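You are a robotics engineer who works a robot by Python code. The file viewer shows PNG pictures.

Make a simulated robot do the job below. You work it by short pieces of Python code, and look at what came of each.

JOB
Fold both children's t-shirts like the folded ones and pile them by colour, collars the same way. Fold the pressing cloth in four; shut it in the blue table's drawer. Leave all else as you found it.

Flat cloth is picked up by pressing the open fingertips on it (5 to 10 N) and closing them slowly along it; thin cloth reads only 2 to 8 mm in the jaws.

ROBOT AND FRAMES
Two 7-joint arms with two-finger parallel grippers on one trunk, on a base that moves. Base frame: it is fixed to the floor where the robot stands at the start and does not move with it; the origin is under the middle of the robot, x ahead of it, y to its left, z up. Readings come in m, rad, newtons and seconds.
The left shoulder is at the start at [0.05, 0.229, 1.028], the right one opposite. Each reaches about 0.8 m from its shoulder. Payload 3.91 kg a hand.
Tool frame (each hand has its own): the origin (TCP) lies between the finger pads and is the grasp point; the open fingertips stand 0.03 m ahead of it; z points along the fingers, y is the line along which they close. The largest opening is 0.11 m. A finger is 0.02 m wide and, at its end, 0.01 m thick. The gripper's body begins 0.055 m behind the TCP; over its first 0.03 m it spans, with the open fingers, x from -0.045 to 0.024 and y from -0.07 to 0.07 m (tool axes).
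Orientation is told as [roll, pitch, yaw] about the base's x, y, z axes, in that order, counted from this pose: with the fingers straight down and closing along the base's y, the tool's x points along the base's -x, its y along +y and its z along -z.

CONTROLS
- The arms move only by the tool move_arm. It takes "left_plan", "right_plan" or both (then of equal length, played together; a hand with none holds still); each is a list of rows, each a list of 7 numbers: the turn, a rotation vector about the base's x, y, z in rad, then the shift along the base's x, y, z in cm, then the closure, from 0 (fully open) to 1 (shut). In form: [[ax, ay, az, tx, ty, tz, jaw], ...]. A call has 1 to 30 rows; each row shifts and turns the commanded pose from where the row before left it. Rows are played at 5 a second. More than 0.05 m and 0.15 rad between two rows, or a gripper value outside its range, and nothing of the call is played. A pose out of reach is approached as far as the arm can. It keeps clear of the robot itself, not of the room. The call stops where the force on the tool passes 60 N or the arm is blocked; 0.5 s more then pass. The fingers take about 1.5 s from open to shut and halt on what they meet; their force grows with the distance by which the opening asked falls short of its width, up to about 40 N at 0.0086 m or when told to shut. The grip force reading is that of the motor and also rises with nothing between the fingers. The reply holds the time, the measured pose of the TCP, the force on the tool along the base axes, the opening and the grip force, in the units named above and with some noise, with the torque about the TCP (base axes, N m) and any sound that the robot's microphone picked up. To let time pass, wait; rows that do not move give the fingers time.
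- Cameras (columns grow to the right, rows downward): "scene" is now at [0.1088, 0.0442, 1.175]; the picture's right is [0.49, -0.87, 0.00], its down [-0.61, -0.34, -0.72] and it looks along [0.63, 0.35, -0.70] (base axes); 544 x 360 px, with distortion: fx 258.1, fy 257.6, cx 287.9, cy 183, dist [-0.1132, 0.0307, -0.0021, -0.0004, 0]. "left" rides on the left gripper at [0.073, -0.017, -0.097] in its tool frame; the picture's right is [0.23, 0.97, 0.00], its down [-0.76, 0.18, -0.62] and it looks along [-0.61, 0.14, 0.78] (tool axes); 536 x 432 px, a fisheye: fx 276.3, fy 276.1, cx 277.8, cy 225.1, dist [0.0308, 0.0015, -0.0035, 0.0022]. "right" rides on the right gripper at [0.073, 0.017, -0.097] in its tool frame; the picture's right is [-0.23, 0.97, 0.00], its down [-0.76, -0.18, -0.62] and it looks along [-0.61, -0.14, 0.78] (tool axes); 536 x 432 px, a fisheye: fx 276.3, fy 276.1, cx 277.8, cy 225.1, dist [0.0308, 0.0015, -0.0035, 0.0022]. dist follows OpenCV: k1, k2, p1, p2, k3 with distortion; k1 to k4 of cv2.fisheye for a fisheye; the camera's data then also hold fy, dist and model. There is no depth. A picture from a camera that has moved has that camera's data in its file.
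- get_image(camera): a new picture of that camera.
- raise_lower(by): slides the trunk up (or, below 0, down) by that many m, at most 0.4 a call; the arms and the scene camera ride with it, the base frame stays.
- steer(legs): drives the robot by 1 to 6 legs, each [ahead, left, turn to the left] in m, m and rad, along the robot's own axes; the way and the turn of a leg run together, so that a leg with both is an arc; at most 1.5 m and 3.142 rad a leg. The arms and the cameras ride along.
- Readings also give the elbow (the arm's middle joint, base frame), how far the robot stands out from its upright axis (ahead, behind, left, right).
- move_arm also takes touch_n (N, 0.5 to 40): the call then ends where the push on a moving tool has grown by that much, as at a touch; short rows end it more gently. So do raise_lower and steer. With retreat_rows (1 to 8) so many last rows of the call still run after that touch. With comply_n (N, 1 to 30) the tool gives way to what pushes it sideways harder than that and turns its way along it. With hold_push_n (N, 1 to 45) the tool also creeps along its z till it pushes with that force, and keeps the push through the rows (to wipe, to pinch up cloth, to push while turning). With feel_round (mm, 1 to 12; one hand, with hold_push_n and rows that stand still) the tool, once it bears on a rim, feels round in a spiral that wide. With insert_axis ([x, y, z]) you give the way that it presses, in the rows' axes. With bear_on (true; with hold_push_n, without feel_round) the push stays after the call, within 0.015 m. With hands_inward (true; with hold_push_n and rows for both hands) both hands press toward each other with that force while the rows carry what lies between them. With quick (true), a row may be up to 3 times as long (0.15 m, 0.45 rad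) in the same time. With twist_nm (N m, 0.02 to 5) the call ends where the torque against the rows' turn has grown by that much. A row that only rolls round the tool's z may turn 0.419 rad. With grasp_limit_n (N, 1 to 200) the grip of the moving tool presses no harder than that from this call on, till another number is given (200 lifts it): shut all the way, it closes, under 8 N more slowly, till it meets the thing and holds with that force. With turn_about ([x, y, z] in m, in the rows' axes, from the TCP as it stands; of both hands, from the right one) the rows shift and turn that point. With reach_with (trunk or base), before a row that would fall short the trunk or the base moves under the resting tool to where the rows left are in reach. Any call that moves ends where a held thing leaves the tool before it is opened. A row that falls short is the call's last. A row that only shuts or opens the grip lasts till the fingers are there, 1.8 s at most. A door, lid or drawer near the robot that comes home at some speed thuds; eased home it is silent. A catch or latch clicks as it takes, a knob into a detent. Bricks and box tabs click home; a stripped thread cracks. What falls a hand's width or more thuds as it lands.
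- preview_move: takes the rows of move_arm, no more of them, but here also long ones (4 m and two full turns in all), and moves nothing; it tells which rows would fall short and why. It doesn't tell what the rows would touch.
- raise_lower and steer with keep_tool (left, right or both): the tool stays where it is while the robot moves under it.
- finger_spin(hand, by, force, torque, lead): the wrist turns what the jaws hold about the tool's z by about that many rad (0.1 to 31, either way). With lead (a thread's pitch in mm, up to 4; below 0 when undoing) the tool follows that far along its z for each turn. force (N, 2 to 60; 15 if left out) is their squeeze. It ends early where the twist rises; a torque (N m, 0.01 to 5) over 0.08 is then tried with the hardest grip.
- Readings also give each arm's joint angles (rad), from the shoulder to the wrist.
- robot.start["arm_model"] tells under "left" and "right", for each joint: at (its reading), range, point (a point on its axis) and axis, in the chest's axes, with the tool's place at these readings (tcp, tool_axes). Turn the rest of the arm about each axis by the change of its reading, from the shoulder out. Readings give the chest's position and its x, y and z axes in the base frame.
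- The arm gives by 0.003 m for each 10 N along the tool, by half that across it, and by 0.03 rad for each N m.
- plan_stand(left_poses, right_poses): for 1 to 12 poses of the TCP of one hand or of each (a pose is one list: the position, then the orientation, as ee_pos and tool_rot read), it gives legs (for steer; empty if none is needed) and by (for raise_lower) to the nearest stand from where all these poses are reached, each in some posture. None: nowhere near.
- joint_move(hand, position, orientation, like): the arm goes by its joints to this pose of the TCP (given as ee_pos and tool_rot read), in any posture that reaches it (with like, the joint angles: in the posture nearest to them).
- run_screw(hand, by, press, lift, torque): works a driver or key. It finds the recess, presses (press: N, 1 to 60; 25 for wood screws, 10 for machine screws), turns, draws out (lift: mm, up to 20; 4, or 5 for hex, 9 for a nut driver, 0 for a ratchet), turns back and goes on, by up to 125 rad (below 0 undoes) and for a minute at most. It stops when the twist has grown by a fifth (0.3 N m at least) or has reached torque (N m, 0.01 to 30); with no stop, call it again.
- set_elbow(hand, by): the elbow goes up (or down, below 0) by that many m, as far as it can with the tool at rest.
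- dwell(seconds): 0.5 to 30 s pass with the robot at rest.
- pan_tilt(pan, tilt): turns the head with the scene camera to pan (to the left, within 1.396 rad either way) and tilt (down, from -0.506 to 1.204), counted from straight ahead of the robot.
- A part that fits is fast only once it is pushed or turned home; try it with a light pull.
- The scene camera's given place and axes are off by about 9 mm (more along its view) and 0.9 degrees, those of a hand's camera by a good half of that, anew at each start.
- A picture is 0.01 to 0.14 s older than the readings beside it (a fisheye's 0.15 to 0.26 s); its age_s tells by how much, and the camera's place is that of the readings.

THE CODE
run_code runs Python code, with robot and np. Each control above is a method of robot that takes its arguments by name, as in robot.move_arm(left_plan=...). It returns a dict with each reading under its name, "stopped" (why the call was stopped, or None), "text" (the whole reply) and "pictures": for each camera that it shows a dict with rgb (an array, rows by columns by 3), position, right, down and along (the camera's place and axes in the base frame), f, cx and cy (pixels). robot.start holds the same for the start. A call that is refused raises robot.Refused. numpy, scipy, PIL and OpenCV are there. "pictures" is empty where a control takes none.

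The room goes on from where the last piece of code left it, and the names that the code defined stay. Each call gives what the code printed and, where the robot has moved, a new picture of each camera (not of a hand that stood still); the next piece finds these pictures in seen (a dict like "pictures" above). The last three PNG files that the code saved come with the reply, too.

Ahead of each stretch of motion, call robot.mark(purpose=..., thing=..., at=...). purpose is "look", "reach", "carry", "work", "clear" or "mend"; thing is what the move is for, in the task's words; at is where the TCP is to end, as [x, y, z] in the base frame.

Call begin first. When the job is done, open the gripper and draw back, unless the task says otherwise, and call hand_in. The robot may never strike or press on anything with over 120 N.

Request:
begin()

```text
The code runs in /workdir/runs/start0.
time_s: 0.0
left_ee_pos: [0.3415, 0.4406, 0.8551]
left_tool_rot: [0.003, 0.002, -0.009]
left_force: [0.0, 0.0, 0.0]
left_ft_torque: [0.0, 0.0, 0.0]
left_grip_width: 0.11
left_grasp_force: 0.1
left_joint angles: [-0.314, 1.477, 0.435, 2.012, 1.538, -1.719, 0.394]
left_elbow: [0.061, 0.5381, 1.0021]
right_ee_pos: [0.507, 0.0043, 0.893]
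right_tool_rot: [0.003, 0.0, 0.004]
right_force: [0.0, 0.0, 0.0]
right_ft_torque: [0.0, 0.0, 0.0]
right_grip_width: 0.11
right_grasp_force: 0.1
right_joint angles: [1.606, 0.145, -1.44, 1.26, -1.578, 1.709, -2.028]
right_elbow: [0.359, -0.2542, 1.0409]
trunk travel left (down, up): [-0.248, 0.255]
robot x, y, heading: [-0.0001, -0.0018, -0.002]
stands out: [0.55, 0.3, 0.6, 0.32]
chest position: [0.0001, 0.0, 1.0275]
chest axes: [[1.0, 0.0, 0.0], [0.0, 1.0, 0.0], [0.0, 0.0, 1.0]]
head pan, tilt: [0.506, 0.773]
at 0 s; pictures: scene, right, left
```

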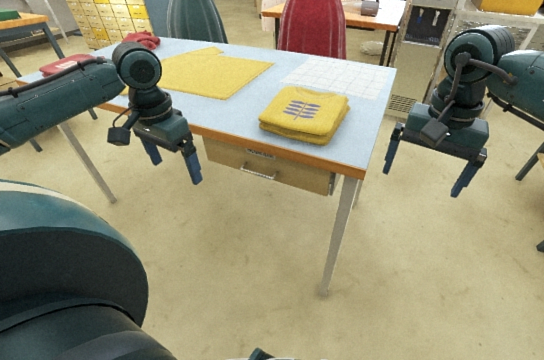

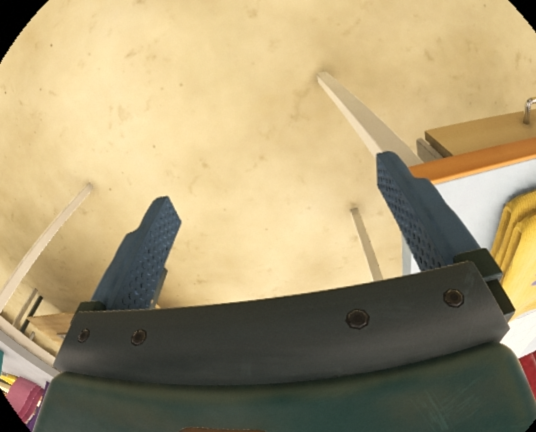

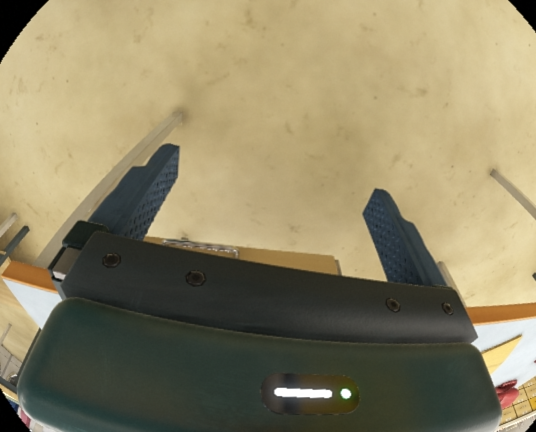

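```python
import numpy as np, cv2, os
from PIL import Image
print(os.getcwd(), robot.start.keys())
for k,v in robot.start.items():
    if k not in ('pictures','text'): print(k, v)
P=robot.start['pictures']
for k,v in P.items():
    print(k, {a:b for a,b in v.items() if a!='rgb'})
def save(p,name,s=3,crop=None):
    im=p['rgb'] if isinstance(p,dict) else p
    if crop: im=im[crop[1]:crop[3],crop[0]:crop[2]]
    im=cv2.resize(im,None,fx=s,fy=s,interpolation=cv2.INTER_CUBIC)
    Image.fromarray(im).save(name)
save(P['scene'],'s.png',3)
```

```text
/workdir/runs/start0 dict_keys(['stopped', 'text', 'time_s', 'left_ee_pos', 'left_tool_rot', 'left_force', 'left_ft_torque', 'left_grip_width', 'left_grasp_force', 'left_joint angles', 'left_elbow', 'right_ee_pos', 'right_tool_rot', 'right_force', 'right_ft_torque', 'right_grip_width', 'right_grasp_force', 'right_joint angles', 'right_elbow', 'trunk travel left (down, up)', 'robot x, y, heading', 'stands out', 'chest position', 'chest axes', 'head pan, tilt', 'pictures', 'arm_model'])
stopped None
time_s 0.0
left_ee_pos [0.3415, 0.4406, 0.8551]
left_tool_rot [0.003, 0.002, -0.009]
left_force [0.0, 0.0, 0.0]
left_ft_torque [0.0, 0.0, 0.0]
left_grip_width 0.11
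left_grasp_force 0.1
left_joint angles [-0.314, 1.477, 0.435, 2.012, 1.538, -1.719, 0.394]
left_elbow [0.061, 0.5381, 1.0021]
right_ee_pos [0.507, 0.0043, 0.893]
right_tool_rot [0.003, 0.0, 0.004]
right_force [0.0, 0.0, 0.0]
right_ft_torque [0.0, 0.0, 0.0]
right_grip_width 0.11
right_grasp_force 0.1
right_joint angles [1.606, 0.145, -1.44, 1.26, -1.578, 1.709, -2.028]
right_elbow [0.359, -0.2542, 1.0409]
trunk travel left (down, up) [-0.248, 0.255]
robot x, y, heading [-0.0001, -0.0018, -0.002]
stands out [0.55, 0.3, 0.6, 0.32]
chest position [0.0001, 0.0, 1.0275]
chest axes [[1.0, 0.0, 0.0], [0.0, 1.0, 0.0], [0.0, 0.0, 1.0]]
head pan, tilt [0.506, 0.773]
arm_model {'left': {'at': [-0.31486, 1.47637, 0.43546, 2.01202, 1.53711, -1.71897, 0.39497], 'range': [[-1.15192, 2.96706], [-0.40143, 2.56563], [-2.56563, 2.56563], [0.03491, 2.51327], [-2.86234, 2.86234], [-2.00713, 2.00713], [-3.00197, 3.00197]], 'point': [[0.05, 0.1646, 0.0], [0.05, 0.229, 0.0], [0.0473, 0.3216, -0.0083], [0.0608, 0.5384, -0.0254], [0.1561, 0.5194, -0.0121], [0.3416, 0.44, 0.0176], [0.3416, 0.4402, -0.0374]], 'axis': [[0.0, -1.0, 0.0], [0.9508, 0.0, -0.3097], [0.0292, -0.9956, 0.0896], [0.1215, -0.0854, -0.9889], [-0.9096, 0.3892, -0.1453], [-0.393, -0.9196, -0.0029], [0.001, -0.0035, 1.0]], 'slides': [False, False, False, False, False, False, False], 'tcp': [0.3414, 0.4407, -0.1724], 'tool_axes': [[-1.0, 0.0088, 0.001], [0.0088, 1.0, 0.0035], [-0.001, 0.0035, -1.0]]}, 'right': {'at': [1.60623, 0.14556, -1.43955, 1.26065, -1.57708, 1.7092, -2.02755], 'range': [[-1.15192, 2.96706], [-0.40143, 2.56563], [-2.56563, 2.56563], [0.03491, 2.51327], [-2.86234, 2.86234], [-2.00713, 2.00713], [-3.00197, 3.00197]], 'point': [[0.05, -0.1646, 0.0], [0.05, -0.229, 0.0], [0.142, -0.2425, 0.0033], [0.3593, -0.2544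, 0.0136], [0.419, -0.1777, 0.0269], [0.5076, 0.0038, 0.0554], [0.5075, 0.004, 0.0004]], 'axis': [[0.0, -1.0, 0.0], [0.0354, 0.0, -0.9994], [0.9888, -0.1451, 0.035], [-0.0541, -0.1295, 0.9901], [0.4342, 0.8899, 0.1401], [-0.8988, 0.4383, 0.0019], [-0.0008, 0.0027, -1.0]], 'slides': [False, False, False, False, False, False, False], 'tcp': [0.5074, 0.0044, -0.1346], 'tool_axes': [[-1.0, -0.0031, 0.0008], [-0.0031, 1.0, 0.0027], [-0.0008, 0.0027, -1.0]]}}
scene {'position': array([0.1088, 0.0442, 1.175 ]), 'right': array([ 0.4855, -0.8742,  0.    ]), 'down': array([-0.6109, -0.3393, -0.7153]), 'along': array([ 0.6253,  0.3473, -0.6988]), 'f': 258.1, 'cx': 287.9, 'cy': 183.0, 'fy': 257.6, 'dist': array([-0.1132,  0.0307, -0.0021, -0.0004,  0.    ]), 'model': 'radial', 'age_s': 0.034}
right {'position': array([0.4338, 0.0217, 0.9906]), 'right': array([0.2244, 0.9744, 0.0021]), 'down': array([ 0.7614, -0.1767,  0.6237]), 'along': array([ 0.6081, -0.1384, -0.7817]), 'f': 276.3, 'cx': 277.8, 'cy': 225.1, 'fy': 276.1, 'dist': array([ 0.0308,  0.0015, -0.0035,  0.0022]), 'model': 'fisheye', 'age_s': 0.236}
left {'position': array([0.269 , 0.4253, 0.9516]), 'right': array([-0.2184,  0.9759,  0.0025]), 'down': array([0.7626, 0.1691, 0.6245]), 'along': array([ 0.609 ,  0.1382, -0.7811]), 'f': 276.3, 'cx': 277.8, 'cy': 225.1, 'fy': 276.1, 'dist': array([ 0.0308,  0.0015, -0.0035,  0.0022]), 'model': 'fisheye', 'age_s': 0.194}
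at 0 s; pictures: s.png
```

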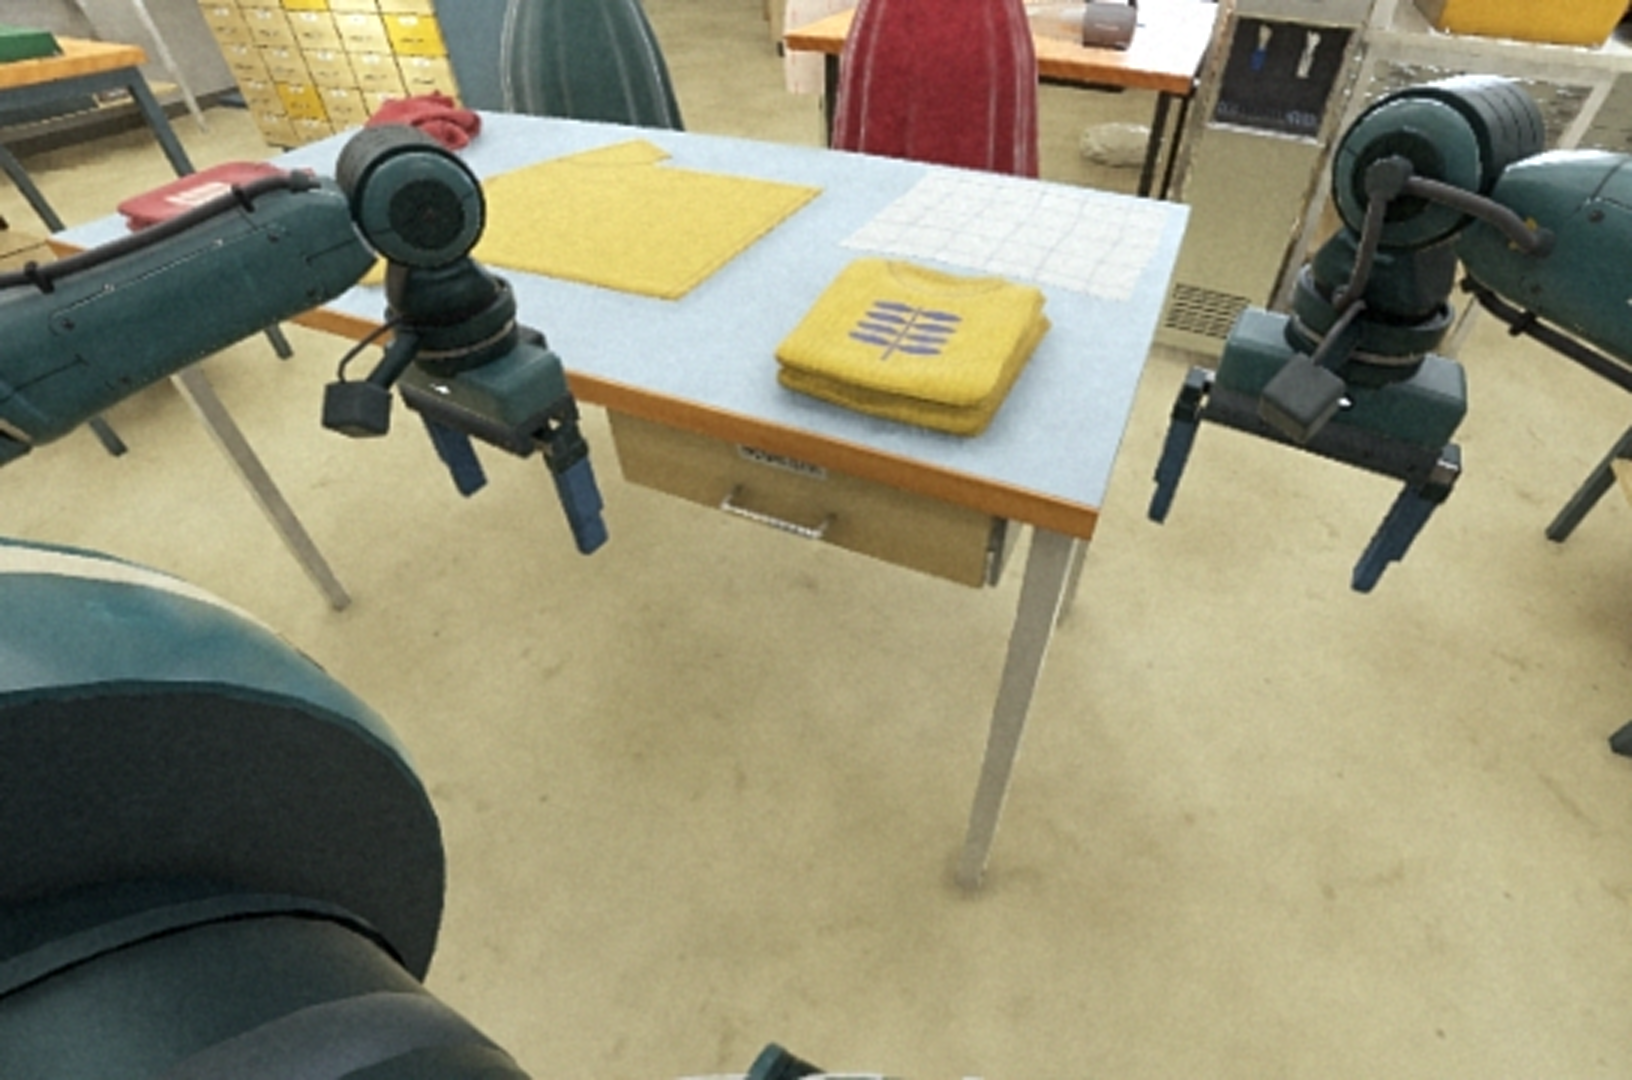

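```python
def K(p): return np.array([[p['f'],0,p['cx']],[0,p.get('fy',p['f']),p['cy']],[0,0,1.]])
def Rc(p): return np.stack([p['right'],p['down'],p['along']],1)
def rays(p,uv):
    uv=np.array(uv,float).reshape(-1,1,2)
    if p['model']=='fisheye': n=cv2.fisheye.undistortPoints(uv,K(p),np.array(p['dist'],float))
    else: n=cv2.undistortPointsIter(uv,K(p),np.array(p['dist'],float),None,None,(3,100,1e-9))
    n=n.reshape(-1,2); d=np.c_[n,np.ones(len(n))]@Rc(p).T
    return d/np.linalg.norm(d,axis=1,keepdims=True)
def onz(p,uv,z):
    d=rays(p,uv); o=np.array(p['position']); t=(z-o[2])/d[:,2]
    return o+d*t[:,None]
def proj(p,X):
    X=np.array(X,float).reshape(-1,3); c=(X-p['position'])@Rc(p)
    D=np.array(p['dist'],float)
    if p['model']=='fisheye':
        r=np.hypot(c[:,0],c[:,1]); th=np.arctan2(r,c[:,2])
        td=th*(1+D[0]*th**2+D[1]*th**4+D[2]*th**6+D[3]*th**8)
        x=c[:,0]/np.maximum(r,1e-9)*td; y=c[:,1]/np.maximum(r,1e-9)*td
        bad=th>1.5
    else:
        z=np.maximum(c[:,2],1e-6); a=c[:,0]/z; b=c[:,1]/z; r2=a*a+b*b
        k=1+D[0]*r2+D[1]*r2**2+D[4]*r2**3
        x=a*k+2*D[2]*a*b+D[3]*(r2+2*a*a); y=b*k+D[2]*(r2+2*b*b)+2*D[3]*a*b
        bad=(c[:,2]<=0)|(r2>4)
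    uv=np.c_[x*p['f']+p['cx'],y*p.get('fy',p['f'])+p['cy']]; uv[bad]=-1e4
    return uv
def tri(obs):
    A=np.zeros((3,3));b=np.zeros(3)
    L=[]
    for p,uv in obs:
        d=rays(p,[uv])[0];o=np.array(p['position']);M=np.eye(3)-np.outer(d,d);A+=M;b+=M@o;L.append((M,o))
    X=np.linalg.solve(A,b)
    return X,[np.linalg.norm(M@(X-o)) for M,o in L]
np.set_printoptions(precision=4,suppress=True,linewidth=150)
s=P['scene']
print('leg foot',onz(s,[(969/3,885/3),(340/3,607/3)],0), onz(P['right'],[(322,76),(355,209)],0), onz(P['left'],[(182,116)],0))
print(tri([(s,(969/3,885/3)),(P['right'],(322,76))]))
for z in (0.7,0.72,0.75,0.78):
    print(z,onz(s,[(1100/3,510/3),(1188/3,206/3),(50/3,240/3),(478/3,112/3)],z))
save(P['right'],'r.png',3);save(P['left'],'l.png',3)
```

```text
leg foot [[0.5938 0.1293 0.    ]
 [0.4676 1.5083 0.    ]] [[0.5989 0.1418 0.    ]
 [1.1926 0.2049 0.    ]] [[ 0.597   0.1498 -0.    ]]
(array([ 0.5988,  0.1363, -0.0079]), [np.float64(0.006560146714670532), np.float64(0.00656014671467051)])
0.7 [[0.6868 0.1122 0.7   ]
 [1.5485 0.2019 0.7   ]
 [0.5149 1.9192 0.7   ]
 [1.3959 1.8171 0.7   ]]
0.72 [[0.6625 0.1093 0.72  ]
 [1.4879 0.1953 0.72  ]
 [0.4978 1.8402 0.72  ]
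 [1.3417 1.7424 0.72  ]]
0.75 [[0.626  0.105  0.75  ]
 [1.3969 0.1853 0.75  ]
 [0.4722 1.7218 0.75  ]
 [1.2604 1.6304 0.75  ]]
0.78 [[0.5895 0.1007 0.78  ]
 [1.306  0.1754 0.78  ]
 [0.4465 1.6034 0.78  ]
 [1.1791 1.5185 0.78  ]]
at 0 s; pictures: r.png, l.png
```

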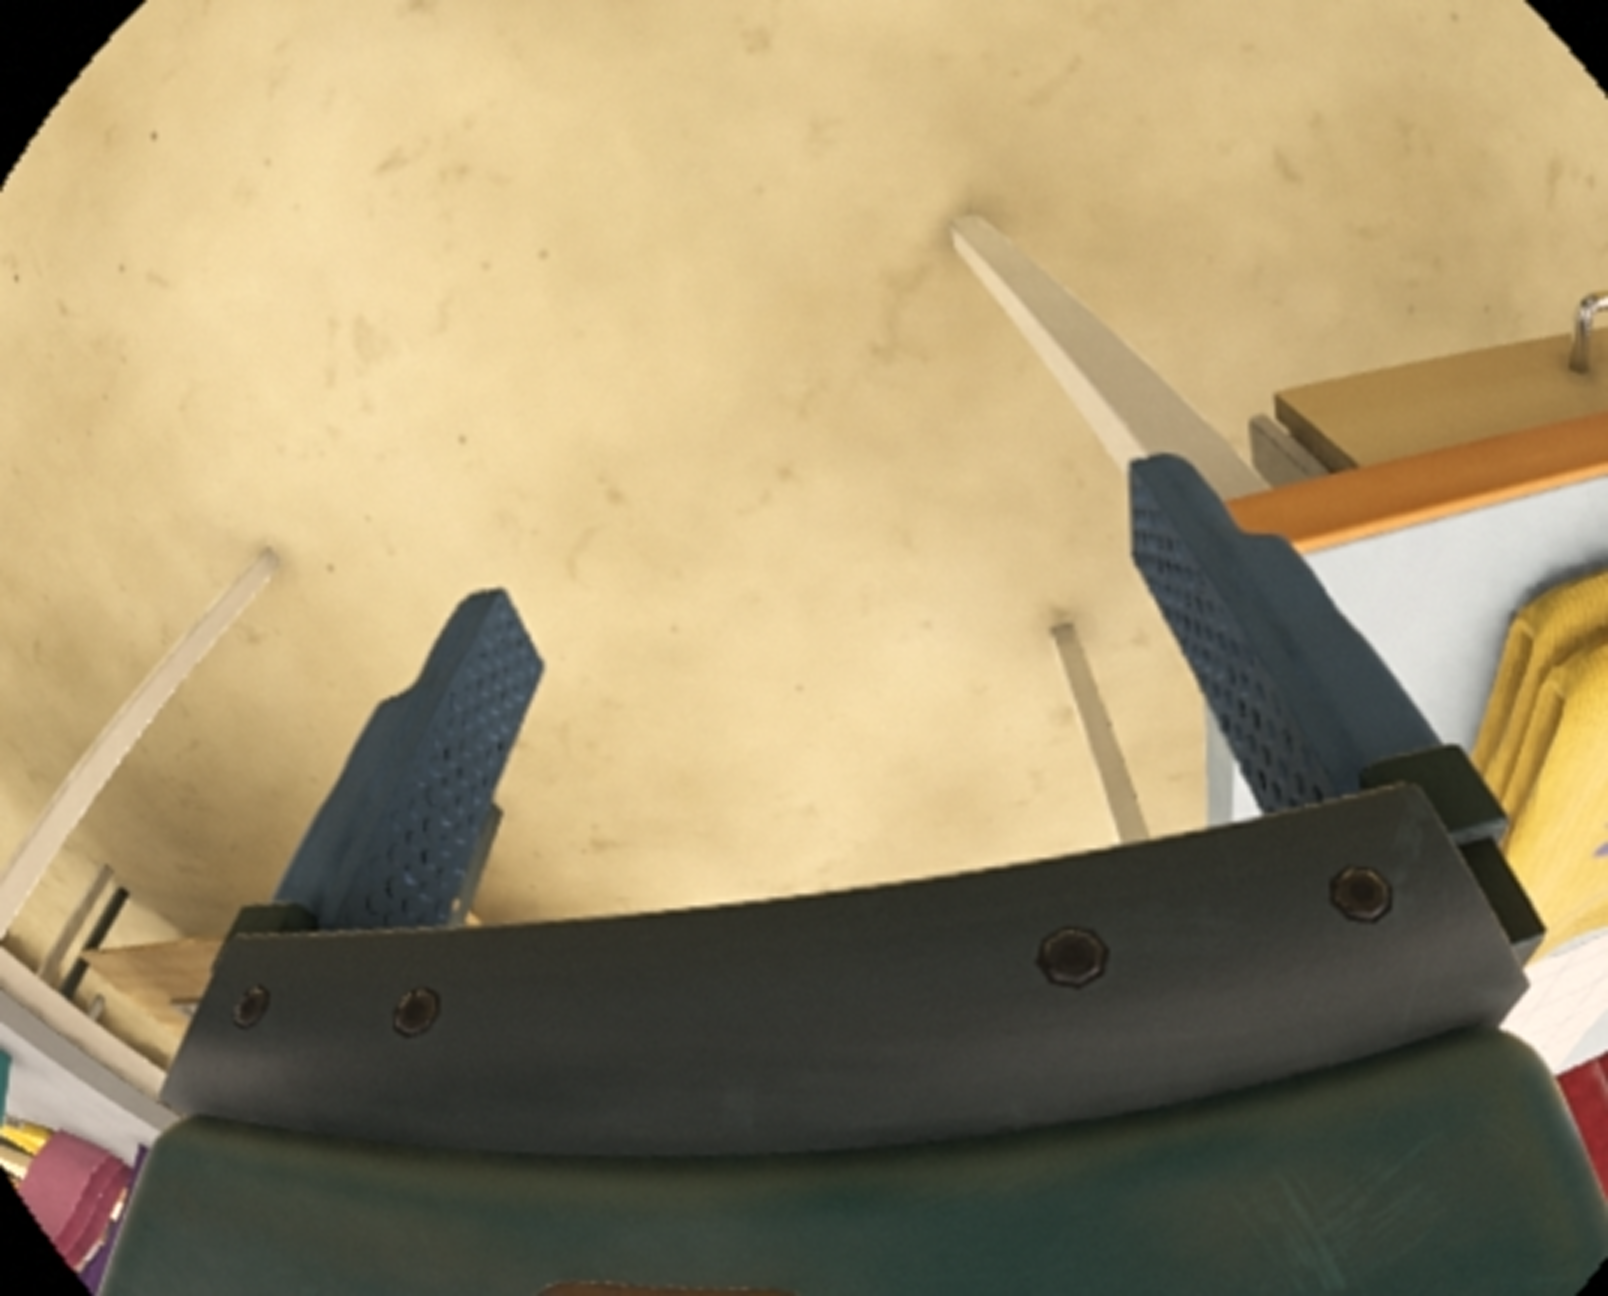

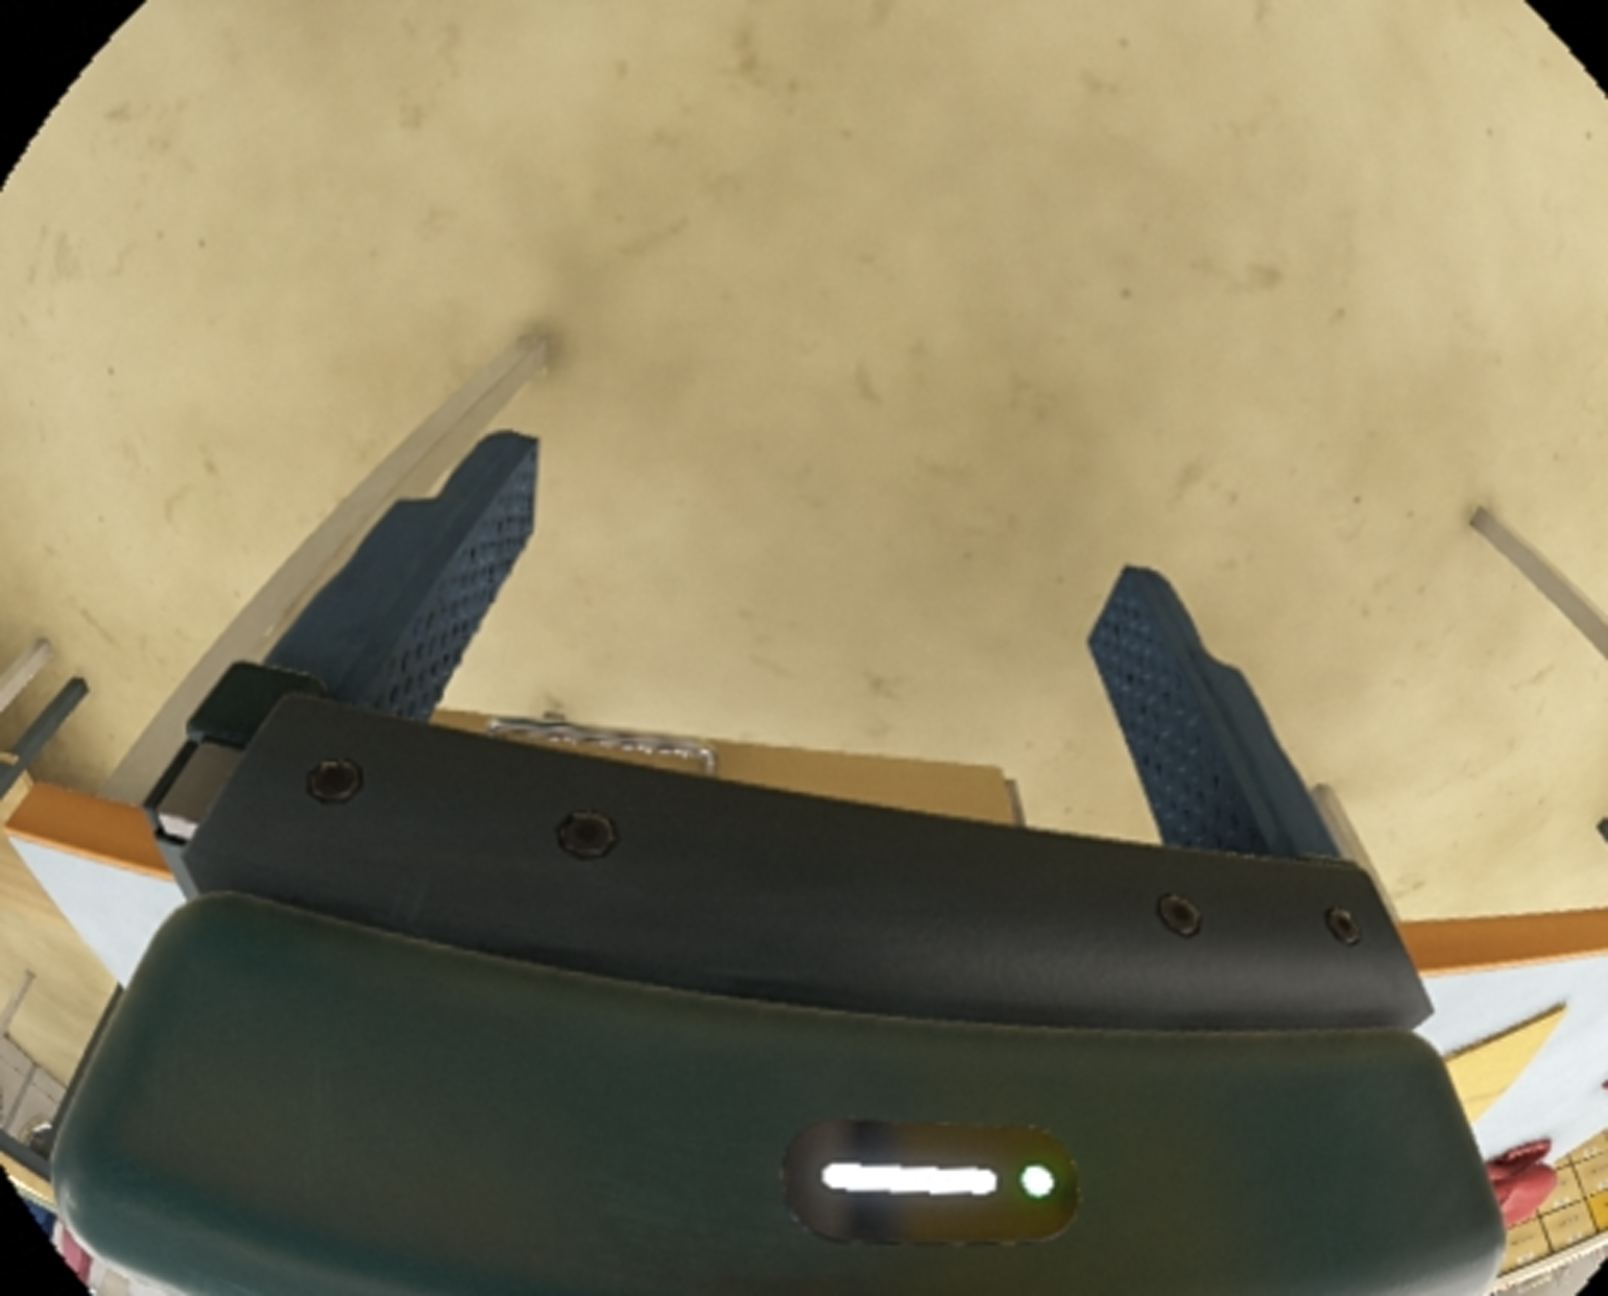

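```python
L=P['left'];R=P['right']
print('corner',tri([(s,(1100/3,510/3)),(L,(5/3,826/3))]))
print('drawer bot right',tri([(s,(982/3,587/3)),(R,(1275/3,396/3))]))
print('drawer bot left',tri([(s,(626/3,480/3)),(L,(1000/3,768/3))]))
print('handle r',tri([(s,(820/3,535/3)),(R,(1586/3,300/3)),(L,(492/3,724/3))]))
print('handle l',tri([(s,(723/3,505/3)),(L,(712/3,750/3))]))
print('sleeve',tri([(s,(358/3,285/3)),(L,(1565/3,1005/3))]))
def top(p,z,x0,x1,y0,y1,res=0.001,grid=0.1,name=None,pts=None):
    # up = +x, left = +y
    xs=np.arange(x1,x0,-res); ys=np.arange(y1,y0,-res)
    X,Y=np.meshgrid(xs,ys,indexing='ij')
    uv=proj(p,np.c_[X.ravel(),Y.ravel(),np.full(X.size,z)]).astype(np.float32)
    im=cv2.remap(p['rgb'],uv[:,0].reshape(X.shape),uv[:,1].reshape(X.shape),cv2.INTER_CUBIC)
    im=np.ascontiguousarray(im)
    if grid:
        ov=im.copy()
        for x in np.arange(np.ceil(x0/grid)*grid,x1,grid):
            r=int(round((x1-x)/res)); cv2.line(ov,(0,r),(im.shape[1],r),(0,0,0),1)
        for y in np.arange(np.ceil(y0/grid)*grid,y1,grid):
            c=int(round((y1-y)/res)); cv2.line(ov,(c,0),(c,im.shape[0]),(0,0,0),1)
        im=cv2.addWeighted(im,0.7,ov,0.3,0)
        for x in np.arange(np.ceil(x0/grid)*grid,x1,grid):
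            r=int(round((x1-x)/res)); cv2.putText(im,'%.2f'%x,(2,r-2),0,0.45,(0,0,200),1,cv2.LINE_AA)
        for y in np.arange(np.ceil(y0/grid)*grid,y1,grid):
            c=int(round((y1-y)/res)); cv2.putText(im,'%.2f'%y,(c+2,12),0,0.45,(0,0,200),1,cv2.LINE_AA)
    if pts is not None:
        for q in pts: cv2.circle(im,(int(round((y1-q[1])/res)),int(round((x1-q[0])/res))),4,(255,0,255),1,cv2.LINE_AA)
    if name: Image.fromarray(im).save(name)
    return im
top(s,0.79,0.3,1.45,-0.05,1.75,res=0.00125,name='t.png');
```

```text
corner (array([0.5665, 0.0977, 0.7946]), [np.float64(0.0033671178456317944), np.float64(0.003367117845631915)])
drawer bot right (array([0.5747, 0.1831, 0.6676]), [np.float64(0.0034794688708223607), np.float64(0.0034794688708224475)])
drawer bot left (array([0.5406, 0.5739, 0.6567]), [np.float64(0.0007257829899867478), np.float64(0.0007257829899868572)])
handle r (array([0.5295, 0.3291, 0.6992]), [np.float64(0.00560928893946465), np.float64(0.005067658159056648), np.float64(0.004095618630755451)])
handle l (array([0.5257, 0.4288, 0.6925]), [np.float64(0.0017953582065596313), np.float64(0.0017953582065596675)])
sleeve (array([0.5461, 0.9584, 0.7978]), [np.float64(0.0030310684036877053), np.float64(0.0030310684036876697)])
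at 0 s; pictures: t.png
```

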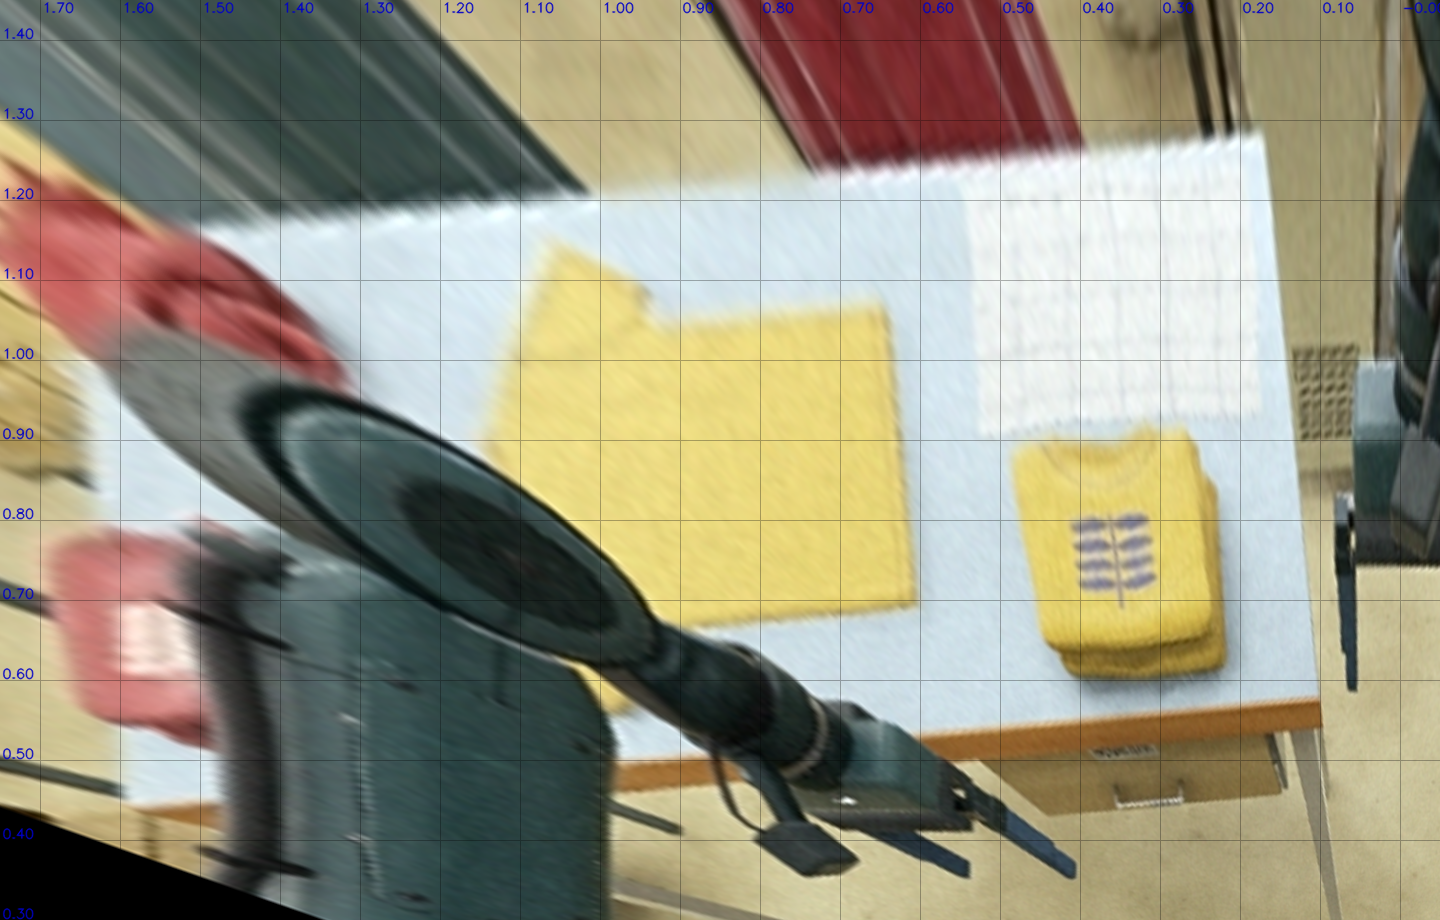

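```python
robot.mark(purpose="look",thing="the blue table and the t-shirts",at=[0.3415,0.4406,1.085])
r=robot.raise_lower(by=0.23)
print(r['text'])
r=robot.pan_tilt(pan=1.0,tilt=0.65)
print(r['text'])
g=robot.get_image(camera='scene'); print(g.keys())
s1=g['pictures']['scene']
save(s1,'s.png',3)
top(s1,0.795,0.3,1.45,-0.05,1.75,res=0.00125,name='t.png');
```

```text
time_s: 3.4
left_ee_pos: [0.3416, 0.4407, 1.0842]
left_tool_rot: [0.003, 0.002, -0.009]
left_force: [0.1, 0.1, 0.0]
left_ft_torque: [-0.01, 0.02, 0.01]
left_grip_width: 0.11
left_grasp_force: 0.1
left_joint angles: [-0.332, 1.48, 0.45, 2.012, 1.541, -1.717, 0.394]
left_elbow: [0.0612, 0.539, 1.232]
right_ee_pos: [0.5078, 0.0042, 1.1221]
right_tool_rot: [0.002, 0.002, 0.004]
right_force: [0.1, -0.2, -0.1]
right_ft_torque: [0.02, 0.01, 0.0]
right_grip_width: 0.11
right_grasp_force: 0.1
right_joint angles: [1.609, 0.147, -1.442, 1.26, -1.574, 1.709, -2.028]
right_elbow: [0.359, -0.254, 1.271]
trunk travel left (down, up): [-0.478, 0.025]
robot x, y, heading: [-0.0001, -0.0018, -0.002]
stands out: [0.55, 0.3, 0.6, 0.32]
chest position: [0.0001, 0.0002, 1.2561]
chest axes: [[1.0, 0.0, -0.0001], [0.0, 1.0, -0.0001], [0.0001, 0.0001, 1.0]]
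head pan, tilt: [0.506, 0.773]
time_s: 4.7
left_ee_pos: [0.3413, 0.4409, 1.0848]
left_tool_rot: [0.003, 0.002, -0.009]
left_force: [0.0, 0.0, 0.1]
left_ft_torque: [0.0, 0.0, 0.0]
left_grip_width: 0.11
left_grasp_force: 0.1
left_joint angles: [-0.33, 1.48, 0.452, 2.012, 1.541, -1.717, 0.394]
left_elbow: [0.0612, 0.539, 1.232]
right_ee_pos: [0.5077, 0.0042, 1.1225]
right_tool_rot: [0.003, 0.0, 0.004]
right_force: [0.1, -0.1, 0.0]
right_ft_torque: [0.01, 0.0, 0.0]
right_grip_width: 0.11
right_grasp_force: 0.0
right_joint angles: [1.609, 0.145, -1.442, 1.26, -1.574, 1.709, -2.028]
right_elbow: [0.359, -0.254, 1.271]
trunk travel left (down, up): [-0.478, 0.025]
robot x, y, heading: [-0.0001, -0.0018, -0.002]
stands out: [0.55, 0.3, 0.6, 0.32]
chest position: [-0.0, 0.0001, 1.2561]
chest axes: [[1.0, 0.0, 0.0], [0.0, 1.0, 0.0], [0.0, 0.0, 1.0]]
head pan, tilt: [0.998, 0.648]
dict_keys(['stopped', 'text', 'taken', 'pictures'])
at 5 s; pictures: scene, right, left, s.png, t.png
```

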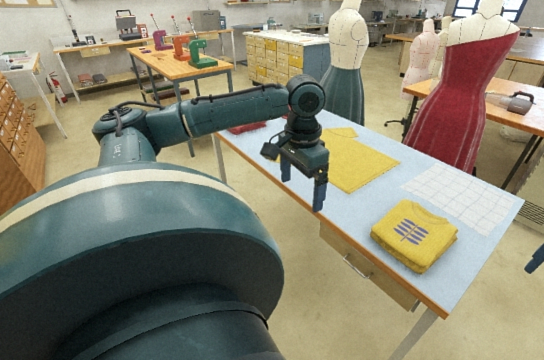

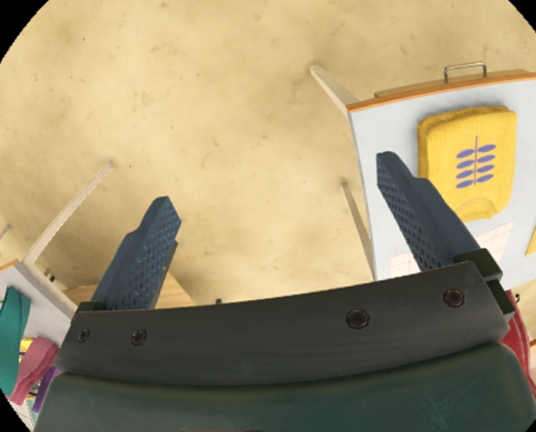

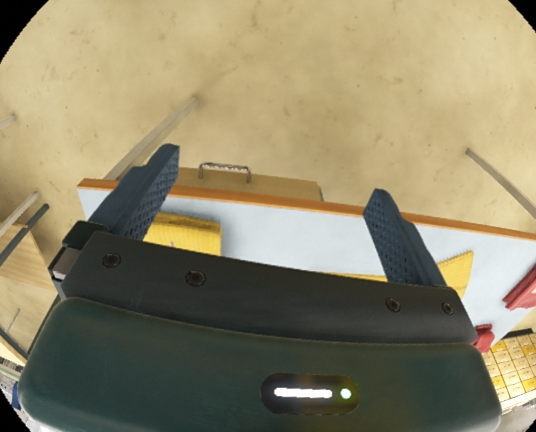

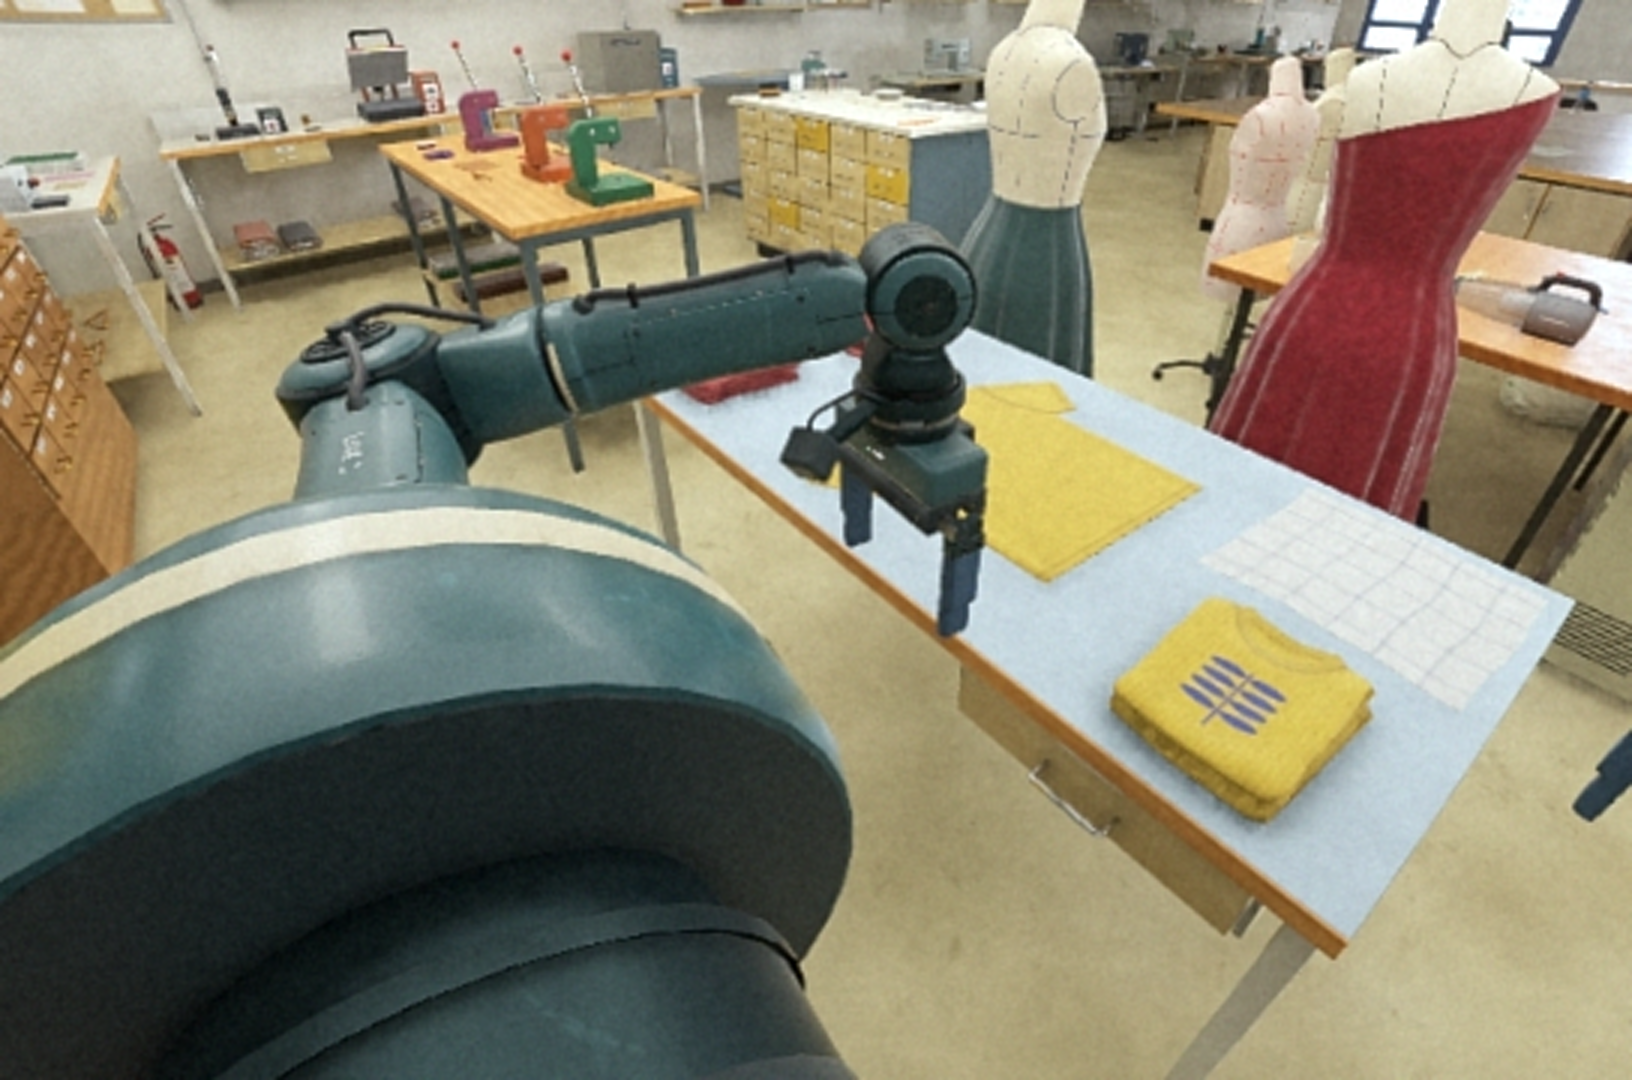

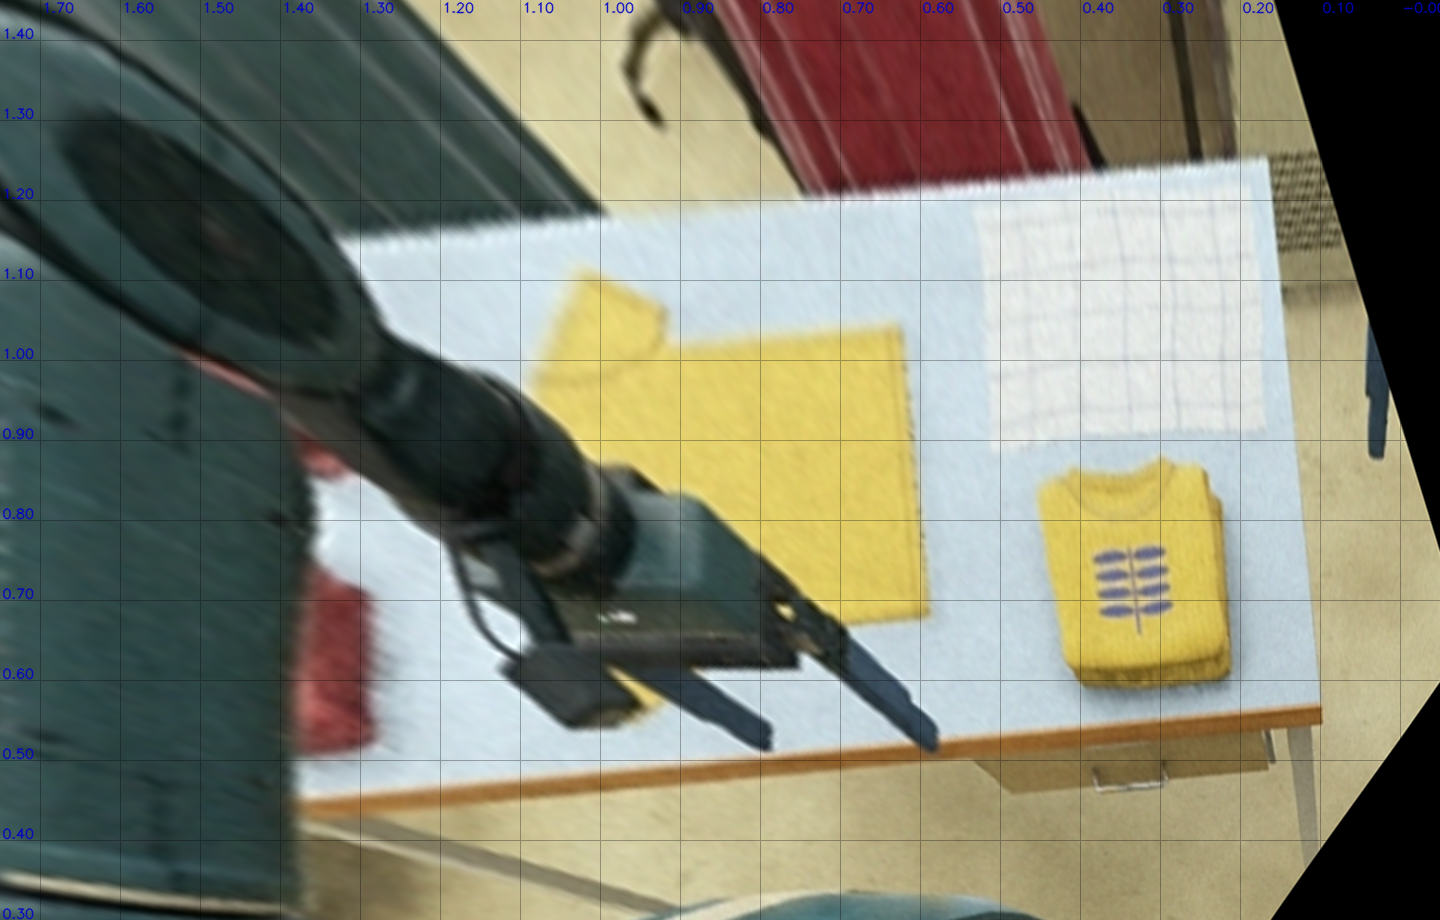

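```python
TH=0.088; C0=np.array([0.567,0.098,0.]); ZT=0.795
U=np.array([np.cos(TH),np.sin(TH),0]);V=np.array([-np.sin(TH),np.cos(TH),0]);Z=np.array([0,0,1.])
def W(u,v,z=None): return C0+u*U+v*V+Z*(ZT if z is None else z)
def T(X):
    X=np.array(X,float); d=X-C0; return np.stack([d@U,d@V,d@Z],-1)
def ttop(p,z=None,u0=-0.05,u1=0.75,v0=-0.05,v1=1.55,res=0.001,grid=0.1,name=None,pts=None):
    z=ZT if z is None else z
    q=dict(p); Rm=np.stack([U,V,Z])
    q['position']=Rm@(np.array(p['position'])-C0)
    for k in('right','down','along'): q[k]=Rm@np.array(p[k])
    return top(q,z,u0,u1,v0,v1,res,grid,name,pts)
last=r
def drive_to(u,v,th=None,**kw):
    global last
    th=TH if th is None else th
    x,y,h=last['robot x, y, heading']; t=W(u,v)[:2]-[x,y]
    dth=th-h
    # arc: chord is turned by dth/2
    a=h+dth/2; k=1 if abs(dth)<1e-4 else (dth/2)/np.sin(dth/2)
    leg=[float(k*(t[0]*np.cos(a)+t[1]*np.sin(a))),float(k*(-t[0]*np.sin(a)+t[1]*np.cos(a))),float(dth)]
    last=robot.steer(legs=[leg],**kw); print(leg,last['stopped'],T([*last['robot x, y, heading'][:2],0]),last['robot x, y, heading'][2]); return last
robot.mark(purpose="reach",thing="yellow t-shirt",at=[0.50,1.29,1.085])
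r=drive_to(-0.30,0.75)
print(r['text'])
last=robot.pan_tilt(pan=0,tilt=0.95)
s2=robot.get_image(camera='scene')['pictures']['scene']
save(s2,'s.png',3)
ttop(s2,name='t.png');
```

```text
[0.23751111458702945, 0.8113490746708505, 0.09] None [-0.3062  0.746   0.    ] 0.1
time_s: 12.3
left_ee_pos: [0.494, 1.2865, 1.0848]
left_tool_rot: [0.004, 0.002, 0.091]
left_force: [-0.2, -0.3, -0.2]
left_ft_torque: [0.03, -0.02, 0.02]
left_grip_width: 0.11
left_grasp_force: 0.0
left_joint angles: [-0.33, 1.48, 0.452, 2.012, 1.541, -1.719, 0.394]
left_elbow: [0.2051, 1.356, 1.2319]
right_ee_pos: [0.7028, 0.8686, 1.1228]
right_tool_rot: [0.004, 0.002, 0.103]
right_force: [0.3, -0.2, 0.0]
right_ft_torque: [0.03, 0.04, 0.01]
right_grip_width: 0.11
right_grasp_force: 0.0
right_joint angles: [1.609, 0.145, -1.442, 1.26, -1.573, 1.709, -2.028]
right_elbow: [0.5811, 0.5969, 1.2712]
trunk travel left (down, up): [-0.476, 0.027]
robot x, y, heading: [0.1964, 0.8142, 0.1]
stands out: [0.55, 0.3, 0.6, 0.32]
chest position: [0.1982, 0.8138, 1.2564]
chest axes: [[0.995, 0.0997, -0.0002], [-0.0997, 0.995, 0.0002], [0.0003, -0.0002, 1.0]]
head pan, tilt: [0.998, 0.648]
at 14 s; pictures: scene, right, left, s.png, t.png
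```

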